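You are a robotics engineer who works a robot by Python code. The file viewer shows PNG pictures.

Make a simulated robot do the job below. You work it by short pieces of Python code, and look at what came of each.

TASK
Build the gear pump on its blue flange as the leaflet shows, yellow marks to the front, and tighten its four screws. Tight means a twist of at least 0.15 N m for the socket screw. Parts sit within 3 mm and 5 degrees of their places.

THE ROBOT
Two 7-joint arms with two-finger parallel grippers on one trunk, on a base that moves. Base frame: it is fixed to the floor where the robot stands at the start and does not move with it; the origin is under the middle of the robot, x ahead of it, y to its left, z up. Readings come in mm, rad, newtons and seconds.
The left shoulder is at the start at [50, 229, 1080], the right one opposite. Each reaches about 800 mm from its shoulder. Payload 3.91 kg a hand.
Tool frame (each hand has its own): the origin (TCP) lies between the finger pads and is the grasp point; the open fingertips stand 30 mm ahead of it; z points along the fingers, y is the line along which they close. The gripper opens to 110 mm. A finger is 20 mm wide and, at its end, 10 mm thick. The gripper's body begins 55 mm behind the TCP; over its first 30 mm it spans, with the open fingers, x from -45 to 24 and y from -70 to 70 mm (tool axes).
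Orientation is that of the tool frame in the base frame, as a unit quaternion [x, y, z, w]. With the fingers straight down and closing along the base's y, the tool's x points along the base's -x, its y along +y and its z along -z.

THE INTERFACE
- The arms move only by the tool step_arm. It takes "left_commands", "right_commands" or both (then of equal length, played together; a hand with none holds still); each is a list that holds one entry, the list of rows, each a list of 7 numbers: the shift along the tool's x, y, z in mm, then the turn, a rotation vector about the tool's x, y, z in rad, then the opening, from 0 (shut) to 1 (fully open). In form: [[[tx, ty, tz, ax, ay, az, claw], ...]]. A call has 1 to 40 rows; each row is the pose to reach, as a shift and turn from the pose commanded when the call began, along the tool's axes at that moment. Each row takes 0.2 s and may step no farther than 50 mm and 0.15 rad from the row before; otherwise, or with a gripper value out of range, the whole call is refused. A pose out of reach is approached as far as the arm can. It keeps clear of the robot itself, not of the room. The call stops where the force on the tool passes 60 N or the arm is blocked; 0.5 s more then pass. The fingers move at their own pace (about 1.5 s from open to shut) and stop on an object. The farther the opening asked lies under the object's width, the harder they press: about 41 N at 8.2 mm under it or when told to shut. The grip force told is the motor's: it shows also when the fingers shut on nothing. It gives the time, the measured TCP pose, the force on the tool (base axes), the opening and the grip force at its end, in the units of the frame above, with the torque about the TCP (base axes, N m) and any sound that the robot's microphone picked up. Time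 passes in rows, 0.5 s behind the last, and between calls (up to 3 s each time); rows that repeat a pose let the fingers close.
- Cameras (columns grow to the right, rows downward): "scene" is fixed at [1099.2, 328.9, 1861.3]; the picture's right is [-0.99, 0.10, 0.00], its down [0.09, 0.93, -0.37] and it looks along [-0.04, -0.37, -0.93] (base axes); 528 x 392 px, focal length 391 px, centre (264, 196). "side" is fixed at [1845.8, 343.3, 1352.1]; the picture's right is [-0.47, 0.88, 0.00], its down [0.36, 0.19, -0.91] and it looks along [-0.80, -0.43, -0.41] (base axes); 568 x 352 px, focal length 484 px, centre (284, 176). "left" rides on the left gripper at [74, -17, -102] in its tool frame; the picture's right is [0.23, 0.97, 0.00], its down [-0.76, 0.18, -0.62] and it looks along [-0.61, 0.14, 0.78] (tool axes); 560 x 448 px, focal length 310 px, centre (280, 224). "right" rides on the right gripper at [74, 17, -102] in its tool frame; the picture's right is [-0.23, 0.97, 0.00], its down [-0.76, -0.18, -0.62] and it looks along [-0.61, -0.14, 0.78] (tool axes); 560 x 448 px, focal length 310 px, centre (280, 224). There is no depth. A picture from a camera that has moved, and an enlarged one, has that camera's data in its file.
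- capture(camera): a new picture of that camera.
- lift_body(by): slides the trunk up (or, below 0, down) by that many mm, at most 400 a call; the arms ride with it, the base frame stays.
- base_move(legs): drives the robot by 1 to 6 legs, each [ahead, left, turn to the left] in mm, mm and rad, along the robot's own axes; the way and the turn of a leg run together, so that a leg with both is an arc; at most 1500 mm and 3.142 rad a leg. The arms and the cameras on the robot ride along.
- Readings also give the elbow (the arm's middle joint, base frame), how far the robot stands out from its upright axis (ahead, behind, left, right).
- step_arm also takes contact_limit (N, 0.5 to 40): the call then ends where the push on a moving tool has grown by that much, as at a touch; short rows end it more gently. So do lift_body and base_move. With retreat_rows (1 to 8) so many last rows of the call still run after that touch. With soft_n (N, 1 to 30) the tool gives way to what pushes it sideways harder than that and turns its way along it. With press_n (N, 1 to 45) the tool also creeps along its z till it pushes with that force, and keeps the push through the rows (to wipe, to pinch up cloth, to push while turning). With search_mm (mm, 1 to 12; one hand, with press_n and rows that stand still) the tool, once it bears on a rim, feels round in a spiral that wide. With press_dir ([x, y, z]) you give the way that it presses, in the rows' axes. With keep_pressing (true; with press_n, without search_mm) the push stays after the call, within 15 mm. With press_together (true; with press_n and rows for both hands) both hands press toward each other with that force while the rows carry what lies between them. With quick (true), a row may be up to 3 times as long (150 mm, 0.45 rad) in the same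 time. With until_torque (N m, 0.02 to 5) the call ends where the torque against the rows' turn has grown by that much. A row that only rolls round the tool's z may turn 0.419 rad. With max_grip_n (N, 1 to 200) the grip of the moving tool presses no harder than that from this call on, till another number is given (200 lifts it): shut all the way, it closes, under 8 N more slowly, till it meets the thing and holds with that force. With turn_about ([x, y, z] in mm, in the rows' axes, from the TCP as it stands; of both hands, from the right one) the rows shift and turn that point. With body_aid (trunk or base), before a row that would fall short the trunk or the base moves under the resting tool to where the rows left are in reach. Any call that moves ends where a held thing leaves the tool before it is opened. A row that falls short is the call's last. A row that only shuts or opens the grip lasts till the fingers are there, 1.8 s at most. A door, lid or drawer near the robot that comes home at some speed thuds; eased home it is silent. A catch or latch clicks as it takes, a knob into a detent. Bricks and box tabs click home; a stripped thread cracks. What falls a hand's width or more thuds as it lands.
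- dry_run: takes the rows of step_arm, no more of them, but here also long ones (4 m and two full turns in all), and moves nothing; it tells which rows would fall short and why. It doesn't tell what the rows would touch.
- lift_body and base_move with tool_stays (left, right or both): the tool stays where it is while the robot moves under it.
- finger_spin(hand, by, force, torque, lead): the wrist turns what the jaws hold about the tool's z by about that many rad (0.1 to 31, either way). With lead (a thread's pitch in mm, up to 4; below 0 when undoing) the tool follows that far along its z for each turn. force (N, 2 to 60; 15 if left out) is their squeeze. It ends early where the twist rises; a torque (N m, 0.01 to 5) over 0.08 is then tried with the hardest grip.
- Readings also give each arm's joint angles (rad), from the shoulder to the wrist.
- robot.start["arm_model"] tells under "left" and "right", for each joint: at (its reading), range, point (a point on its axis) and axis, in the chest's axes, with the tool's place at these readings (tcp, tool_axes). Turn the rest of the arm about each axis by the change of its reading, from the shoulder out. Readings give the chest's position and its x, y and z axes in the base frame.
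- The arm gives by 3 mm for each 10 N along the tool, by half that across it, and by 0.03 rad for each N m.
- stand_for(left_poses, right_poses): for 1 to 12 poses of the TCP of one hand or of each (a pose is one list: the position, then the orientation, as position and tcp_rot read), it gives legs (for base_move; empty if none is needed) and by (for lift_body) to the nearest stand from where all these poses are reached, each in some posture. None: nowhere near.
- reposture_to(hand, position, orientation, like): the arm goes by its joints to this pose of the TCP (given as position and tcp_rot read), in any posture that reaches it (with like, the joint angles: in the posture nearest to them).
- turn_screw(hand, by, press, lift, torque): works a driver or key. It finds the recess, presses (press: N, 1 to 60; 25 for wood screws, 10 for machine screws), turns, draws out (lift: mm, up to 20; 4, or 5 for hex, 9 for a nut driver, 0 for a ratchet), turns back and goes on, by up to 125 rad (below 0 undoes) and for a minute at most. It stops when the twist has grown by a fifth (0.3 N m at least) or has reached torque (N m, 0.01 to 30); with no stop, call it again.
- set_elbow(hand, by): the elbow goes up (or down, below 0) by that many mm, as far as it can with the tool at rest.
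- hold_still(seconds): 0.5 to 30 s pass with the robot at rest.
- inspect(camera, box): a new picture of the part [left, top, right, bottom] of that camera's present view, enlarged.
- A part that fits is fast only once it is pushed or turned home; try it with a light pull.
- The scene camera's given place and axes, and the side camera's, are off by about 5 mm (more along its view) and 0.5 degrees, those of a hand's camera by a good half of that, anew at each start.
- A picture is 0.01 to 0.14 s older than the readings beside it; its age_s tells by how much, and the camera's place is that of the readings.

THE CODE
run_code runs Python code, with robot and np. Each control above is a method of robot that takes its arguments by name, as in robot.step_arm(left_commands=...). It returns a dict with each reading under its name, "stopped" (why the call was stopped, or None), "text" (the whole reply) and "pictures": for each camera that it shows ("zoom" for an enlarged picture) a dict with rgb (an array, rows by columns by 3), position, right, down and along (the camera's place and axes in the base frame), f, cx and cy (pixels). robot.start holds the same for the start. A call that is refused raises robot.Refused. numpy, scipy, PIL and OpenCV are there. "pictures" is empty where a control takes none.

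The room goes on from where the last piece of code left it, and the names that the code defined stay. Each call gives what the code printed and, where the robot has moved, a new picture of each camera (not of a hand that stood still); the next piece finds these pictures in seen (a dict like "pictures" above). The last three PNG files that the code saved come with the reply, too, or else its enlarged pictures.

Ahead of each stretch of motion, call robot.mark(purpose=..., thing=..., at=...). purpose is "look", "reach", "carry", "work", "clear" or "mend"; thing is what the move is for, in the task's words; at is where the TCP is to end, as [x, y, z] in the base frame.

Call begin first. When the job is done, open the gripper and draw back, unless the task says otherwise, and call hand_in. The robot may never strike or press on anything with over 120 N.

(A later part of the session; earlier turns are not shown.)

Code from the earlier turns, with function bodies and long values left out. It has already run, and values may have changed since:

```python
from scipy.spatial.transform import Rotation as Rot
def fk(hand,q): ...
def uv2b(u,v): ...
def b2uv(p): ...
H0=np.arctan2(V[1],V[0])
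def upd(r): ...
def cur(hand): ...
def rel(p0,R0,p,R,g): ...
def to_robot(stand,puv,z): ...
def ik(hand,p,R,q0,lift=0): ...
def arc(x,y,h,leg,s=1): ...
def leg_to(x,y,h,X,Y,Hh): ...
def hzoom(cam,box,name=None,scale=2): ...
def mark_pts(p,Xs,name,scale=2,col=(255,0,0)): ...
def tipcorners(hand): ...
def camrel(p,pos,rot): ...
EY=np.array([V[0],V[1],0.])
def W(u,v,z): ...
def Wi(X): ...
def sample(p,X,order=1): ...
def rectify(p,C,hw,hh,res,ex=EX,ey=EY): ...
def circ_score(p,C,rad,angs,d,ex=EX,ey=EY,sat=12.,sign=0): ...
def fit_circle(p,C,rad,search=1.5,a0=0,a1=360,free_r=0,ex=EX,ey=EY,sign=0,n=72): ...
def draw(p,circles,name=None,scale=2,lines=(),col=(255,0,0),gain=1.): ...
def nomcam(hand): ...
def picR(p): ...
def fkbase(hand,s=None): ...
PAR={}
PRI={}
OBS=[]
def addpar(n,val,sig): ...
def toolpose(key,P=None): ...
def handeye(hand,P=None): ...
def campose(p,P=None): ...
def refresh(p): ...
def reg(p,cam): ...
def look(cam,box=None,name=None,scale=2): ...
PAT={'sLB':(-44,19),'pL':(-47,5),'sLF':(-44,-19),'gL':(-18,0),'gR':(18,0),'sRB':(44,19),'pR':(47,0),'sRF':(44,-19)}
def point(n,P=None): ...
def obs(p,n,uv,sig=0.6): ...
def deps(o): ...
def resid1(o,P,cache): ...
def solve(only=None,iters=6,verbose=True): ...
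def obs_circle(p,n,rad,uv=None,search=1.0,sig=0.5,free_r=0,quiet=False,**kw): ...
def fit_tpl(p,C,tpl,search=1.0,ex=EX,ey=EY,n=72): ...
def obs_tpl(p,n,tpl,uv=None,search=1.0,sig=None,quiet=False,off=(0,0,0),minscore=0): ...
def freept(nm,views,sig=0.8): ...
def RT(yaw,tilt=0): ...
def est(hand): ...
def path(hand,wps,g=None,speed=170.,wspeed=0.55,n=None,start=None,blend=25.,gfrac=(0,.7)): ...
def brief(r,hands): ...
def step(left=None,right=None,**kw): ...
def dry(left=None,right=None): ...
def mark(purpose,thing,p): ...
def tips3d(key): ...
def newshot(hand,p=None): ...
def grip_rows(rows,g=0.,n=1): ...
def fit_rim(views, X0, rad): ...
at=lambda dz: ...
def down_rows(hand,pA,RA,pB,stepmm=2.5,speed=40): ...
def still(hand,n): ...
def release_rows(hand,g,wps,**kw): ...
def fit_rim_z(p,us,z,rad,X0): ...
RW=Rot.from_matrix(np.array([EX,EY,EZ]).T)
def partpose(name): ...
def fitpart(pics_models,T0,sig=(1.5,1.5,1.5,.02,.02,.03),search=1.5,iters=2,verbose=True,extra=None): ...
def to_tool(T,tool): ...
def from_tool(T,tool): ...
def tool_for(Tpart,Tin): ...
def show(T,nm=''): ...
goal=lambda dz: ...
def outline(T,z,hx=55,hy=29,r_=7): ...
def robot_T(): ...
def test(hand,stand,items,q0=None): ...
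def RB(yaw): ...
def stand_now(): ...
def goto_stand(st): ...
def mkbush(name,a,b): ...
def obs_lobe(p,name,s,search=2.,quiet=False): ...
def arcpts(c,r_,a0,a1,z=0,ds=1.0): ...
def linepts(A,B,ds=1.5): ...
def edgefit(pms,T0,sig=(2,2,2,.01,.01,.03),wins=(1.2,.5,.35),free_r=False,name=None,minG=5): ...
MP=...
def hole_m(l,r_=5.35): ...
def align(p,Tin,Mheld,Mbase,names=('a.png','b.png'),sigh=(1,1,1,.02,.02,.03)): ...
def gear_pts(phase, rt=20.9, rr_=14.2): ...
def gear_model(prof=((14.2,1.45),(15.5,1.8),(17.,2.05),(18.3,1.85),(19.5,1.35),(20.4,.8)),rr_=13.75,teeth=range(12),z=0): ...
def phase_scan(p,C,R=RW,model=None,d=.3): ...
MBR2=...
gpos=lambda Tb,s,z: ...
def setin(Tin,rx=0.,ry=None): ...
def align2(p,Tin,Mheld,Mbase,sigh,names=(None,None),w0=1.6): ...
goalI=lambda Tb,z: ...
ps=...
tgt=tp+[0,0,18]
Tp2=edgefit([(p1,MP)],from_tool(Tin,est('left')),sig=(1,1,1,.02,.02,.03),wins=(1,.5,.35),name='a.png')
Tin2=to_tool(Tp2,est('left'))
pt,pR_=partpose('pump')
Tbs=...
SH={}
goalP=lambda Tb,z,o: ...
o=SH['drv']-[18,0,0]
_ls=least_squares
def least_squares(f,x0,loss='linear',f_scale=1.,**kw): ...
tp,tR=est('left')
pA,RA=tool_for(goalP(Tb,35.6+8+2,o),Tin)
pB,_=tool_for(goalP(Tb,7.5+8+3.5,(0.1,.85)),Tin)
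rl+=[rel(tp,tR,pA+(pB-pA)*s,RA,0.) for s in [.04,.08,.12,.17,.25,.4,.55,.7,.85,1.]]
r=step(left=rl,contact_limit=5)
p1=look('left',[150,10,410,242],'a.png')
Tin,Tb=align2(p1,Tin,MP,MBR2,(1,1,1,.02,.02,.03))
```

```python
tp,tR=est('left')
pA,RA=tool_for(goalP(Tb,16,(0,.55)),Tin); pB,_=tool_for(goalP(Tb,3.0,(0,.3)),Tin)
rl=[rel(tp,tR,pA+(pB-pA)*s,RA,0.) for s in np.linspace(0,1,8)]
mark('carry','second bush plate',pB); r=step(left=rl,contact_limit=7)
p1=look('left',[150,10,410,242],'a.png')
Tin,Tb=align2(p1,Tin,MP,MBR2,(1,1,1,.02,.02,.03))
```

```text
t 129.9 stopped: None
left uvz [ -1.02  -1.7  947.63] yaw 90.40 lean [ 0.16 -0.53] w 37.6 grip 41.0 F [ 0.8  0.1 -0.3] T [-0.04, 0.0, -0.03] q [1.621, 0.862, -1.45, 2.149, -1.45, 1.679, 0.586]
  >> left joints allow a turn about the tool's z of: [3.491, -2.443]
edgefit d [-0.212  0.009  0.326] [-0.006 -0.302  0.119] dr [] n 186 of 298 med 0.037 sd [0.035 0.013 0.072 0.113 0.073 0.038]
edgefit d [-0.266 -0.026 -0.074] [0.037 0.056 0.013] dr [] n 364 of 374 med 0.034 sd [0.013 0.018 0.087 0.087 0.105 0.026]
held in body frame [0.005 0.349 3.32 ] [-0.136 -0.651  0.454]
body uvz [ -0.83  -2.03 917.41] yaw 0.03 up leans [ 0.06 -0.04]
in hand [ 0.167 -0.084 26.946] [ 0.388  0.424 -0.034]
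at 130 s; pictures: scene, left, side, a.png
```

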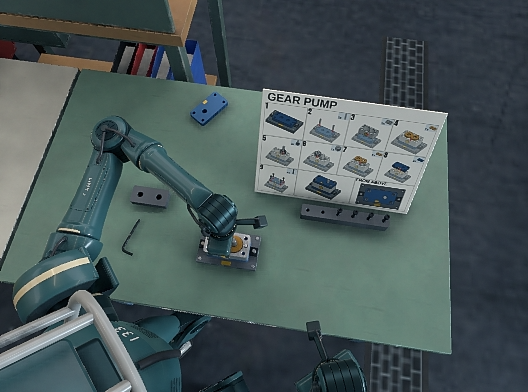

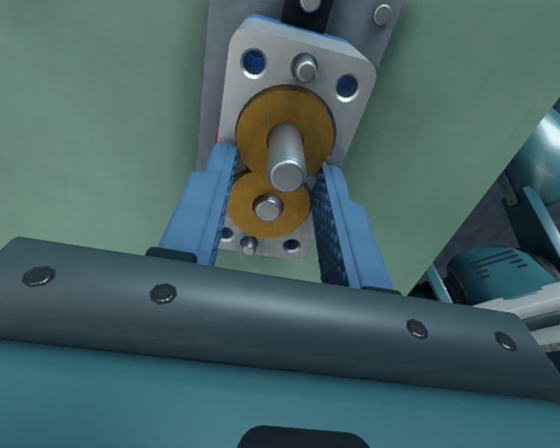

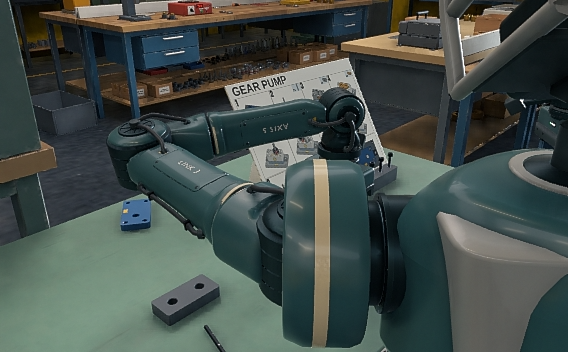

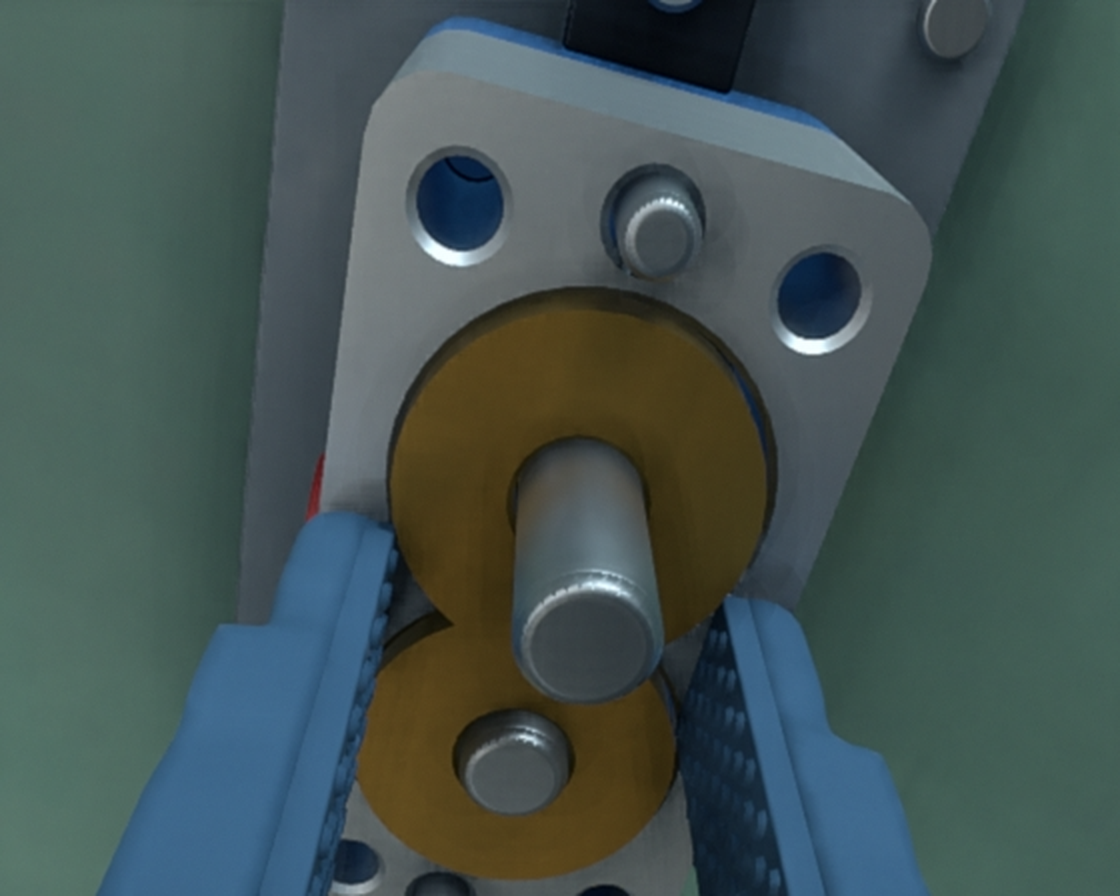

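```python
mark('carry','second bush plate',est('left')[0]); r=step(left=[[0,0,0,0,0,0,48/110]])
p1=look('left',[150,20,410,262],'a.png')
Tb=edgefit([(p1,MBR2)],partpose('pump'),sig=(2,2,2,.002,.002,.004),wins=(1.6,.45,.3))
MPU=[arcpts((18,0),20.97,-130,130),arcpts((-18,0),20.97,60,300)]
Tu=edgefit([(p1,MPU)],(Tb[0]+[0,0,-.4],Tb[1]),sig=(.4,.4,2,.01,.01,.01),wins=(.6,.4,.3),name='b.png'); d=to_tool(Tu,Tb); print(d[0],np.degrees(d[1].as_rotvec()))
```

```text
t 130.4 stopped: None
left uvz [ -1.24  -1.56 947.63] yaw 90.40 lean [ 0.11 -0.49] w 47.7 grip 0.2 F [0.1 0.3 1. ] T [0.0, 0.0, 0.02] q [1.621, 0.862, -1.45, 2.149, -1.45, 1.681, 0.586]
  >> left_mean force: [-0.3, -0.04, -0.24]
  >> right_mean force: [0.05, -0.31, 0.06]
  >> left joints allow a turn about the tool's z of: [3.491, -2.443]
edgefit d [-0.147 -0.21  -0.133] [0.006 0.039 0.015] dr [] n 362 of 374 med 0.035 sd [0.013 0.019 0.088 0.088 0.105 0.027]
edgefit d [-0.548  0.247  0.565] [ 0.115 -0.56   0.234] dr [] n 147 of 182 med 0.037 sd [0.042 0.015 0.108 0.144 0.117 0.055]
[ 0.592 -0.102  0.165] [ 0.115 -0.56   0.234]
at 130 s; pictures: scene, left, side, a.png, b.png
```

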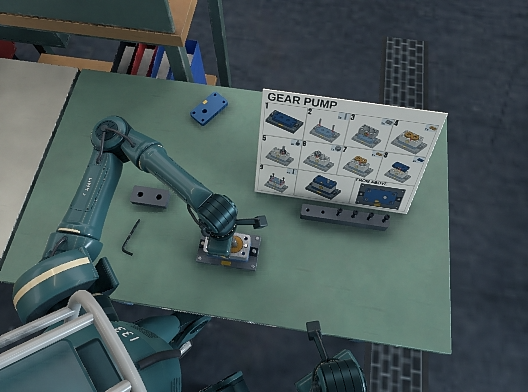

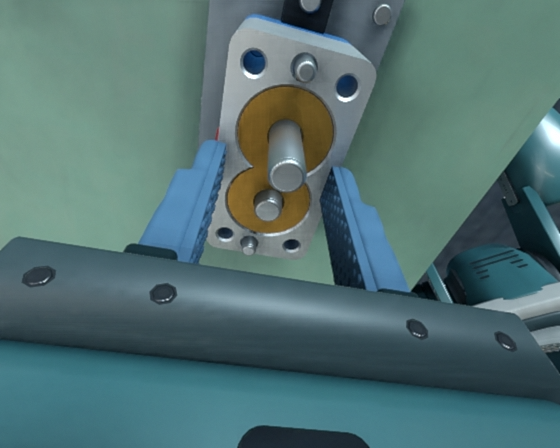

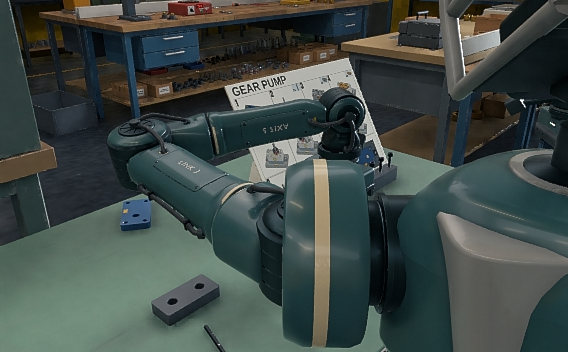

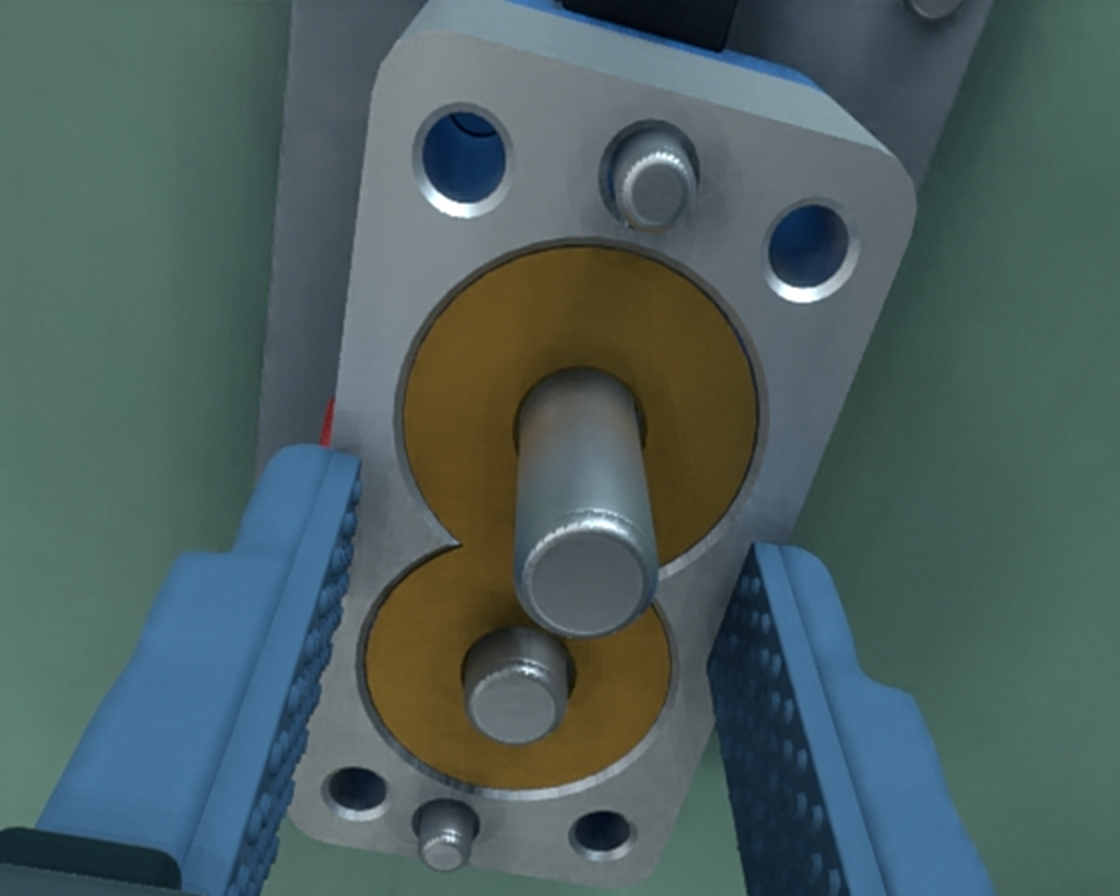

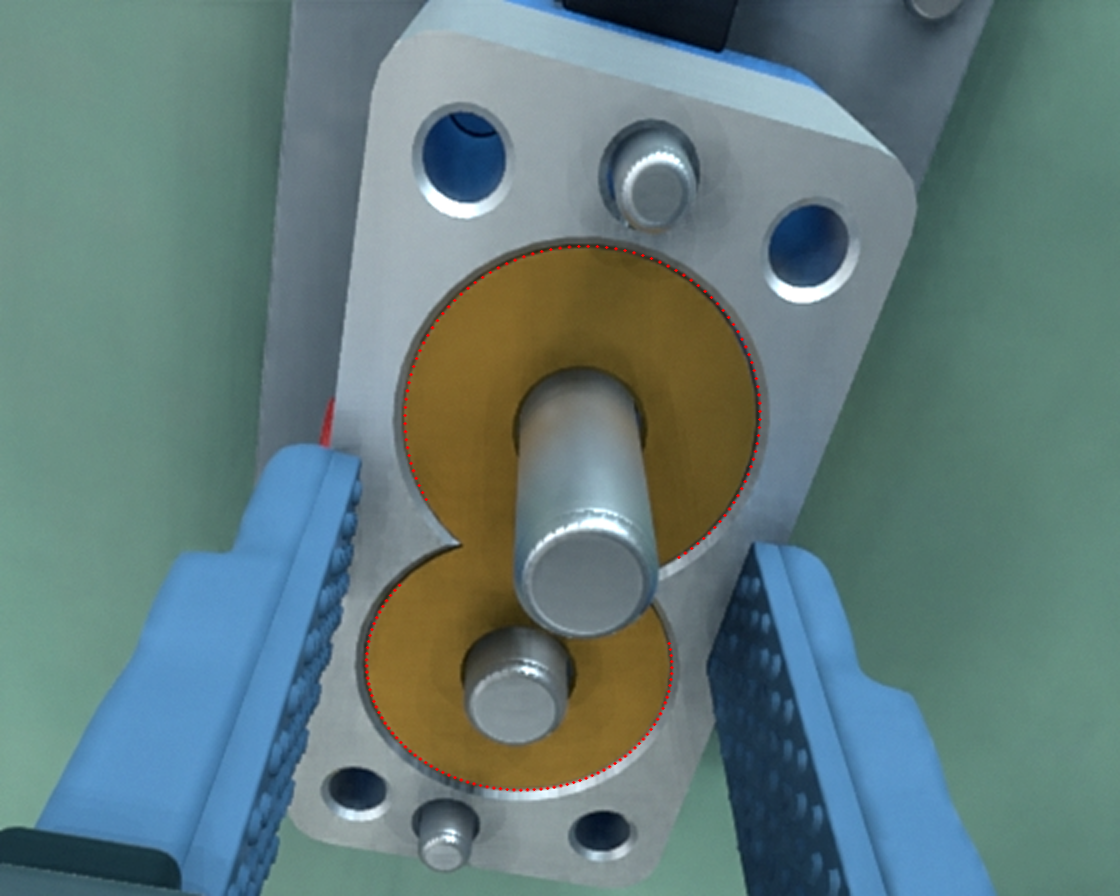

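```python
tp,tR=est('left'); u,v,z,a=PAR['cover']; yb=np.degrees(a)+270; tgt=W(u,v,z+52)
rl=path('left',[(tp+[0,0,50],RT(90)),(W(-105,230,985),RT(125)),(tgt+[0,0,25],RT(yb)),(tgt,RT(yb))],g=76/110,speed=150,blend=25,gfrac=(.2,.7))
MC=hole_m(PAT['sLF'],5.35)+hole_m(PAT['sLB'],5.35)+hole_m(PAT['gR'],8.3)+hole_m(PAT['sRF'],5.35)+hole_m(PAT['sRB'],5.35)+[linepts((-47,-29,0),(-15,-29,0)),linepts((-15,29,0),(-47,29,0)),linepts((-55,22,0),(-55,-22,0)),linepts((55,-22,0),(55,22,0))]
if dry(left=rl):
    mark('reach','cover',tgt); r=step(left=rl)
    p1=look('left',[140,10,420,250]); ps=look('scene',[195,212,265,272],'b.png')
    Tc=edgefit([(p1,MC)],partpose('cover'),sig=(2,2,2,.002,.002,.03),wins=(2,.45,.3),name='a.png',free_r=True); show(Tc); print(to_tool(Tc,est('left'))[0])
```

```text
dry: every row is in reach
t 134.8 stopped: None
left uvz [-141.51  419.46  919.43] yaw 145.81 lean [-0.33  0.26] w 76.5 grip 0.0 F [ 0.5  0.9 -0.6] T [0.01, -0.01, 0.0] q [1.574, 0.894, -1.464, 0.562, -1.669, 1.63, -0.077]
  >> left joints allow a turn about the tool's z of: [2.793, -2.967]
edgefit d [-0.445 -1.409  0.119] [0.051 0.035 0.025] dr [-0.949 -0.057 -0.22  -0.064 -0.233 -0.028 -0.297 -0.035 -0.262 -0.068  0.028 -0.015  0.038 -0.028] n 607 of 779 med 0.046 sd [0.011 0.015 0.046 0.049 0.039 0.011]
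 uvz [-141.36  417.98  864.05] yaw -123.87 up leans [-0.06 -0.  ]
[-1.024  1.034 55.38 ]
at 135 s; pictures: scene, left, side, b.png, a.png
```

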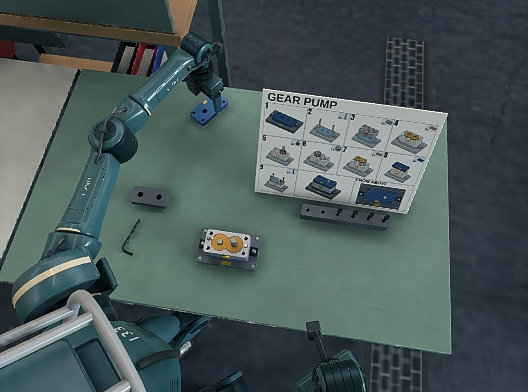

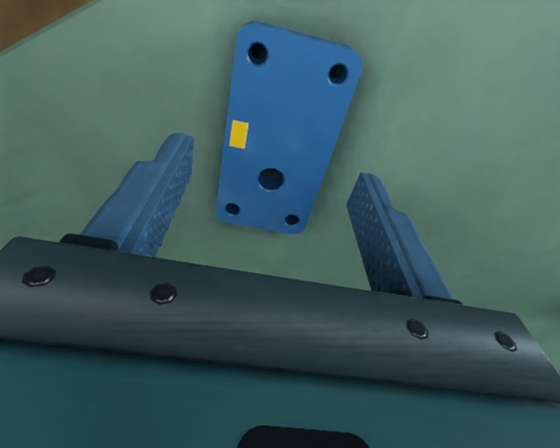

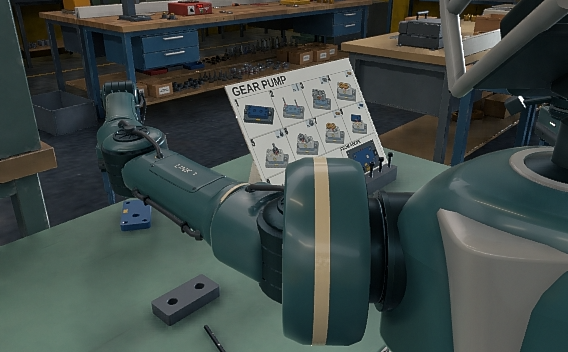

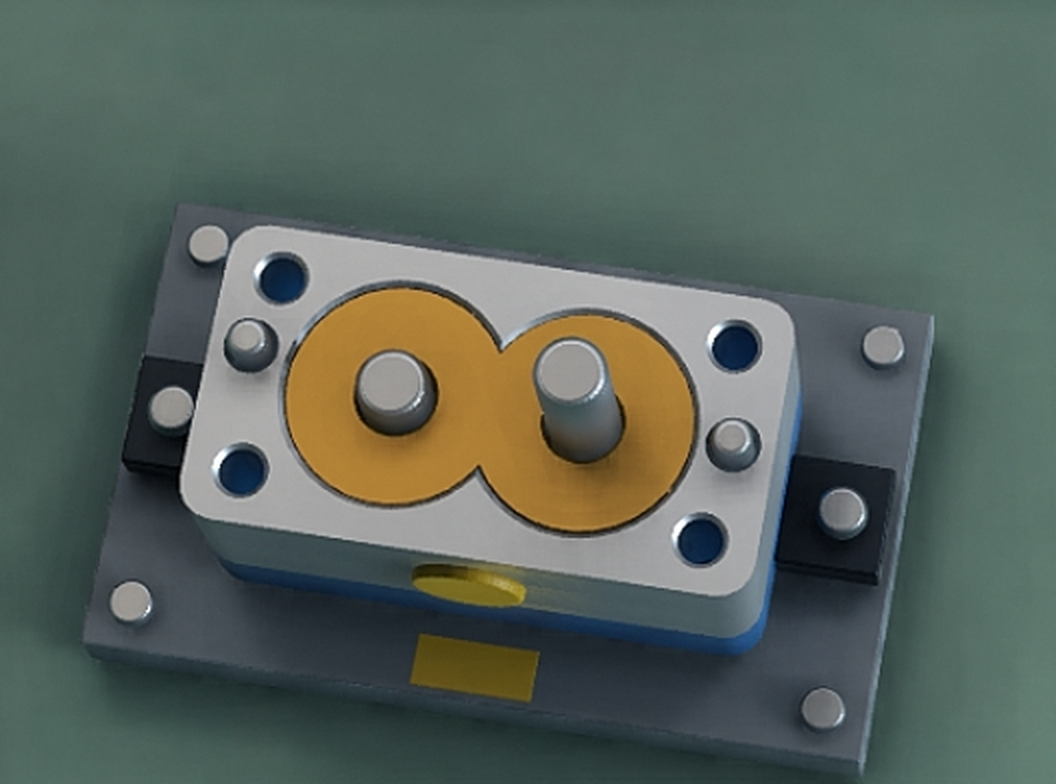

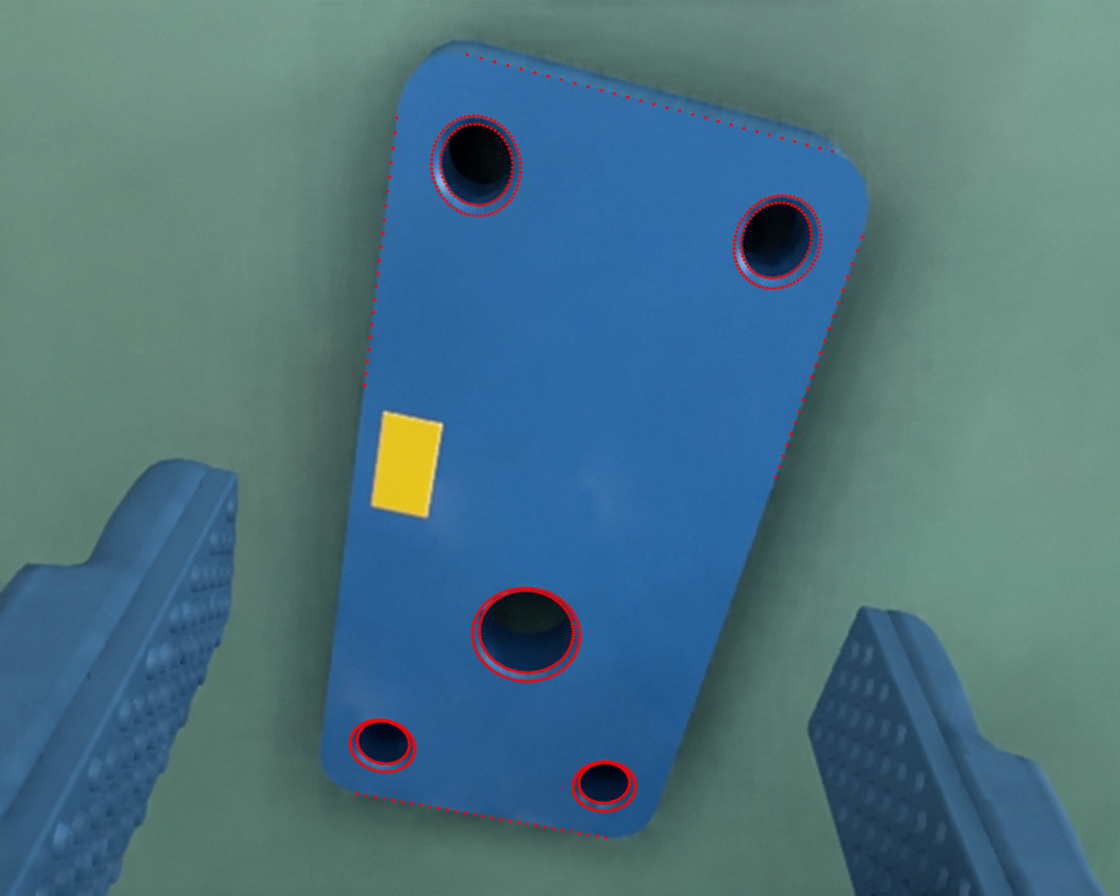

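```python
def chole(l,r_): return [arcpts(l,r_,0,360,-.8,ds=.5),arcpts(l,r_+.8,-70,70,0,ds=.5)]
MC=sum([chole(PAT[n],4.3) for n in('sLF','sLB','sRF','sRB')],[])+chole(PAT['gR'],7.27)+[linepts((-47,-29,0),(-15,-29,0)),linepts((-15,29,0),(-47,29,0)),linepts((-55,22,0),(-55,-22,0)),linepts((55,-22,0),(55,22,0))]
Tc=edgefit([(p1,MC)],Tc,sig=(2,2,2,.002,.002,.03),wins=(.5,.3)); show(Tc)
tp,tR=est('left'); tgt=Tc[0]+[0,0,30-9.7]; tgt[:2]=tp[:2]+.8*(tgt-tp)[:2]
rl=path('left',[(tgt,RT(146.12))],g=70/110,speed=55)
mark('reach','cover',tgt); r=step(left=grip_rows(rl+[rl[-1]]))
p1=look('left',[130,20,430,270]); tool=est('left')
Tc2=edgefit([(p1,MC)],Tc,sig=(2,2,2,.01,.01,.03),wins=(2.2,.6,.3),name='a.png'); Tin=to_tool(Tc2,tool); print(Tin[0],np.degrees((Tin[1]*Rot.from_euler('y',np.pi)).as_rotvec()))
Tbs=edgefit([(ps,hole_m(PAT['sRB'])+hole_m(PAT['sRF'])+hole_m(PAT['sLB'])+hole_m(PAT['sLF']))],partpose('pump'),sig=(1,1,.05,.001,.001,.01),wins=(.8,.5)); show(Tbs)
for n,l,z,r_ in(('drv',PAT['gR'],35.6,5.55),('idl',PAT['gL'],7.5,5.55),('pL',PAT['pL'],7.4,2.7),('pR',PAT['pR'],7.4,2.7)):
    C,sc=fit_tpl(ps,Tbs[0]+Tbs[1].apply([*l,z]),[(0,r_)],1.5); SH[n]=Tbs[1].inv().apply(C-Tbs[0]); print(n,SH[n],sc)
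```

```text
edgefit d [-0.012 -0.021 -0.066] [0.011 0.082 0.012] dr [] n 446 of 542 med 0.045 sd [0.01  0.013 0.039 0.056 0.033 0.012]
 uvz [-141.36  418.01  863.98] yaw -123.85 up leans [-0.12 -0.06]
t 137.3 stopped: None
left uvz [-138.9   417.05  883.06] yaw 146.14 lean [ 0.05 -0.09] w 58.0 grip 40.9 F [0.1 0.1 0.2] T [0.01, -0.03, 0.0] q [1.496, 0.897, -1.454, 0.571, -1.644, 1.564, -0.065]
  >> left_mean force: [0.07, -0.14, 0.06]
  >> right_mean force: [0.18, 0.13, 0.01]
  >> left joints allow a turn about the tool's z of: [2.967, -2.967]
edgefit d [-1.599  1.904 -0.46 ] [-0.067 -0.065  0.043] dr [] n 427 of 542 med 0.038 sd [0.011 0.013 0.03  0.053 0.028 0.012]
[-0.358 -0.078 19.45 ] [0.08  0.063 0.057]
edgefit d [ 0.141 -0.52   0.004] [-0.028 -0.011  0.034] dr [] n 425 of 484 med 0.045 sd [0.009 0.015 0.048 0.047 0.044 0.013]
 uvz [ -1.35  -1.66 917.49] yaw 0.05 up leans [-0.01  0.03]
drv [18.185  0.65  35.6  ] 1.8949095010757446
idl [-18.233   0.573   7.5  ] 1.9164398908615112
pL [-46.909   5.195   7.4  ] 1.8590281009674072
pR [47.034  0.164  7.4  ] 1.761718988418579
at 137 s; pictures: scene, left, side, a.png
```

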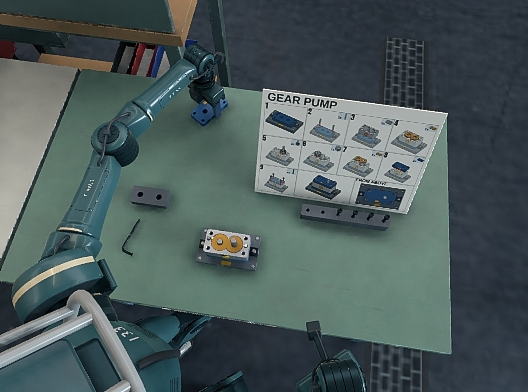

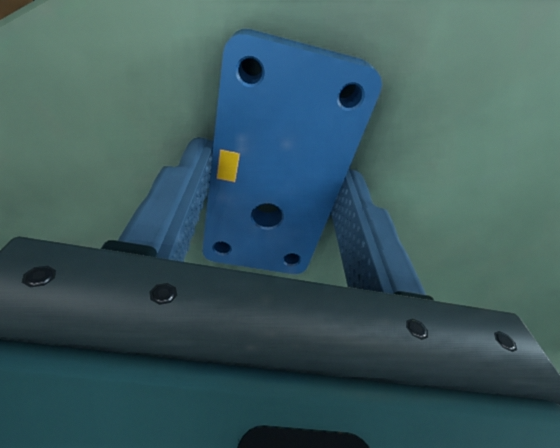

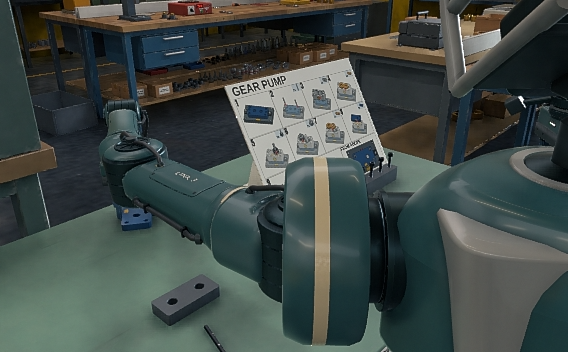

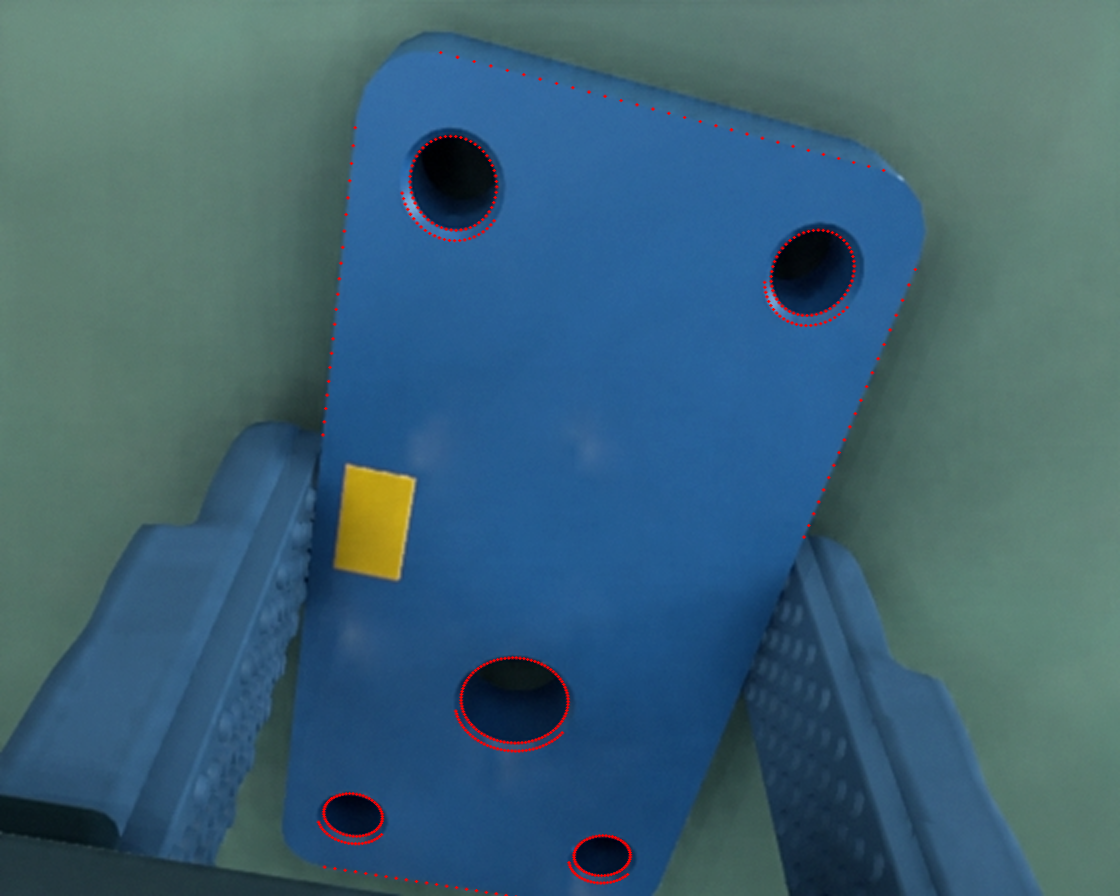

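```python
A2=(75,-430,12)
test('left',A2,[('wait',(-70,100),1005,200,0),('cover',(-1,-2),951,270,0),('coverhi',(-1,-2),1005,270,0)],[1.7,.6,-1.45,1.4,-1.45,1.7,2.3])
test('right',A2,[('s1',(268,128),935,-90,0),('s4',(388,128),935,-90,0),('LB',(-45,17),1020,-90,0),('LF',(-45,-21),960,-90,0),('RF',(43,-21),960,-90,0),('RF0',(43,-21),960,0,0),('s4_0',(388,128),935,0,0)],[1.7,.4,-1.55,1.3,-1.45,1.65,-.8])
x,y,h=stand_now(); leg=leg_to(x,y,h,*uv2b(*A2[:2]),H0+np.radians(A2[2])); print(leg)
for s in np.linspace(0,1,7):
    xx,yy,hh=arc(x,y,h,leg,s); th=abs(hh-H0); print(b2uv([xx,yy]).round(0),round(np.degrees(hh-H0)),'gap',round(-169-b2uv([xx,yy])[1]-(172*np.sin(th)+55*np.cos(th))))
tp,tR=est('left'); tgt=W(-80,105,1005)
rl=path('left',[(tp+[0,0,45],tR),(W(-120,290,985),RT(170)),(tgt,RT(200))],speed=130,blend=30)
if dry(left=rl):
    mark('carry','cover',tgt); r=step(left=rl)
```

```text
wait [ 549.   32. 1005.] ik [ 1.74  0.14 -1.47  1.05 -1.49  1.77  1.06] 0.0 dist 548.0 elbow [355. 254.  55.]
cover [434. -15. 951.] ik [ 1.67  0.21 -1.51  1.57 -1.47  1.66  2.73] 0.0 dist 459.0 elbow [356. 274.  33.]
coverhi [ 434.  -15. 1005.] ik [ 1.77  0.2  -1.46  1.52 -1.38  1.73  2.71] 0.0 dist 469.0 elbow [351. 270.  64.]
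s1 [ 506. -305.  935.] ik [ 1.68  0.92 -1.59  1.55 -1.51  1.64 -0.73] 0.0 dist 464.0 elbow [ 252. -464.   22.]
s4 [ 481. -422.  935.] ik [ 1.69  1.15 -1.59  1.5  -1.53  1.66 -1.02] 0.0 dist 474.0 elbow [ 193. -504.   16.]
LB [ 462.   24. 1020.] ik [ 1.84  0.13 -1.52  1.35 -1.33  1.71 -0.12] 0.0 dist 501.0 elbow [ 349. -250.   83.]
LF [425.  32. 960.] ik [ 1.75  0.16 -1.56  1.56 -1.4   1.61  0.04] 0.0 dist 462.0 elbow [ 354. -260.   54.]
RF [407. -54. 960.] ik [ 1.75  0.45 -1.56  1.83 -1.39  1.61  0.03] 0.0 dist 403.0 elbow [ 333. -345.   53.]
RF0 [407. -54. 960.] ik [ 1.69  0.44 -1.48  1.83 -1.43  1.68 -1.53] 0.0 dist 404.0 elbow [ 336. -344.   36.]
s4_0 [ 481. -422.  935.] ik [ 1.68  1.15 -1.58  1.5  -1.53  1.67 -2.59] 0.0 dist 474.0 elbow [ 193. -504.   15.]
[17.921499182292482, -260.7902867726159, 1.0645440626710094]
[-166. -367.] -49 gap 32
[-133. -395.] -39 gap 76
[ -95. -417.] -29 gap 117
[ -54. -432.] -18 gap 156
[ -11. -439.] -8 gap 190
[  32. -438.] 2 gap 209
[  75. -430.] 12 gap 171
dry: every row is in reach
t 141.2 stopped: None
left uvz [ -82.72  105.38 1006.23] yaw -159.89 lean [0.21 0.08] w 58.0 grip 40.6 F [-0.1 -1.1 -6.2] T [-0.02, 0.01, 0.01] q [1.7, 1.216, -1.361, 2.066, -1.372, 1.834, 2.089]
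  >> left joints allow a turn about the tool's z of: [5.061, -0.873]
at 141 s; pictures: scene, left, side
```

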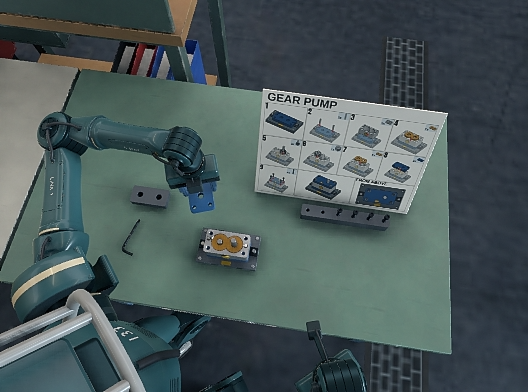

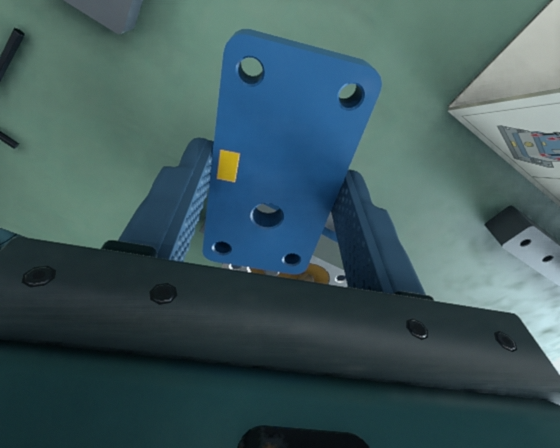

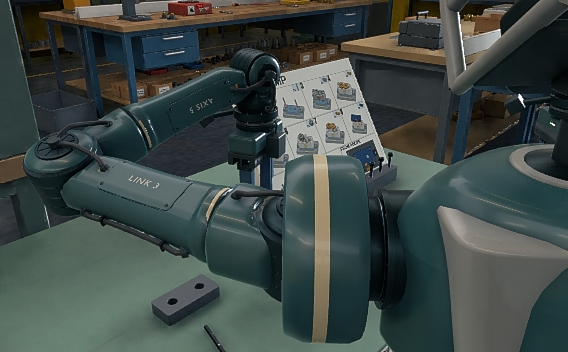

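```python
p1=look('left',[130,20,430,270]); tool=est('left')
Tc2=edgefit([(p1,MC)],from_tool(Tin,tool),sig=(1,1,1,.02,.02,.03),wins=(1,.5,.3)); Tin=to_tool(Tc2,tool); print(Tin[0],np.degrees((Tin[1]*Rot.from_euler('y',np.pi)).as_rotvec()))
mark('carry','cover',tool[0])
r=upd(robot.base_move(legs=[leg],tool_stays='left')); x,y,h=stand_now(); brief(r,['left','right']); print('stand',b2uv([x,y]),np.degrees(h-H0))
```

```text
edgefit d [-0.021 -0.009 -0.05 ] [ 0.037 -0.12   0.008] dr [] n 441 of 542 med 0.046 sd [0.01  0.014 0.032 0.053 0.03  0.014]
[-0.351 -0.057 19.5  ] [ 0.043 -0.057  0.049]
t 150.3 stopped: None
left uvz [ -84.7   106.43 1006.41] yaw -159.86 lean [ 0.17 -0.22] w 58.0 grip 40.6 F [-0.1  0.1 -6.4] T [0.03, 0.01, -0.01] q [1.707, 0.155, -1.443, 1.026, -1.527, 1.768, 1.026]
right uvz [ 176.81  -17.59 1025.24] yaw -78.68 lean [-0.44 -0.47] w 79.3 grip 0.1 F [-0.4  0.1 -0.6] T [0.02, -0.04, 0.0] q [1.857, 0.876, -1.492, 2.025, -1.262, 1.749, -0.374]
stand [  71.807 -430.225] 11.983816286127272
at 150 s; pictures: scene, right, side, 295_zoom.png
```

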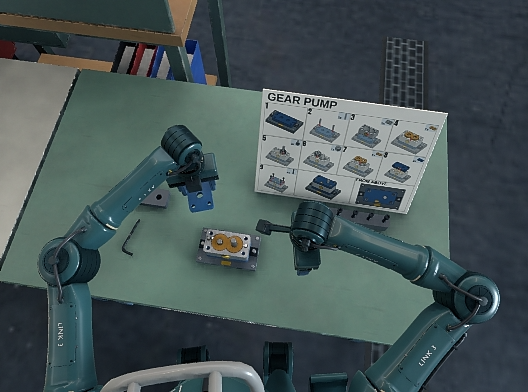

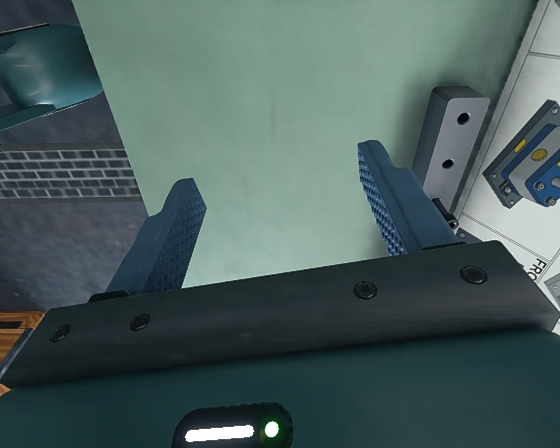

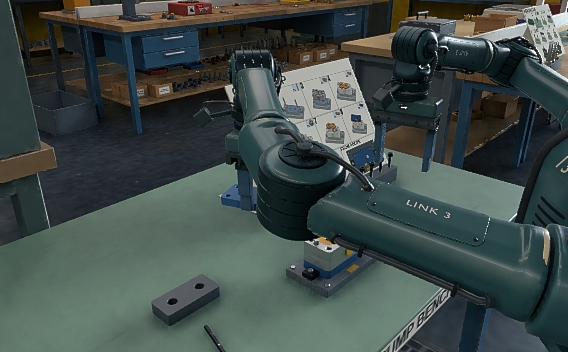

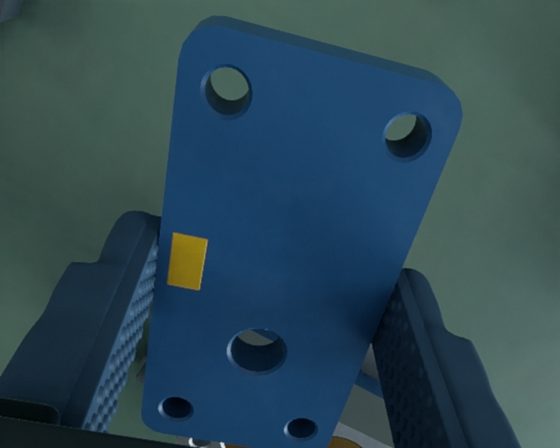

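```python
PAR['pump']=np.array([*Wi(Tbs[0]),np.radians(.05)]); PRI['pump']=(PAR['pump'].copy(),np.array([.3,.3,.3,.002]))
OBS[:]=[o for o in OBS if o[1][1]!='pump']
pt,pR_=partpose('pump')
pH,RH=tool_for((pt+[0,0,35.6+14+7]+EY*.4,pR_),Tin); print(Wi(pH))
rl=path('left',[(pH+[0,0,12],RH),(pH,RH)],speed=100,wspeed=.5,blend=12)
u,v,z=PAR['scr1']; tr=W(u,v,z+50)
rr=path('right',[(tr+[0,0,25],RT(-90)),(tr,RT(-90))],g=28/110,speed=100)
if dry(rl,rr):
    mark('carry','cover',pH); r=step(rl,rr)
    p1=look('left',[130,0,430,270],'a.png'); pd=look('side',[280,205,390,300],'b.png'); ps=look('scene',[190,205,280,275],'c.png')
```

```text
[ -1.681  -1.215 993.589]
dry: every row is in reach
t 153.5 stopped: None
left uvz [ -3.4   -0.04 993.16] yaw -89.88 lean [-0.11 -0.04] w 58.0 grip 40.9 F [ 0.3 -0.5 -5.3] T [-0.02, -0.01, 0.0] q [1.705, 0.194, -1.45, 1.536, -1.443, 1.723, 2.723]
right uvz [269.3  127.59 970.07] yaw -89.72 lean [-0.13  0.02] w 28.4 grip 0.0 F [-0.9 -0.6  0.2] T [0.01, 0.0, 0.02] q [1.71, 0.927, -1.559, 1.536, -1.489, 1.695, -0.752]
  >> left joints allow a turn about the tool's z of: [5.585, -0.175]
  >> right joints allow a turn about the tool's z of: [3.665, -2.269]
at 154 s; pictures: scene, right, left, side, a.png, b.png, c.png
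```

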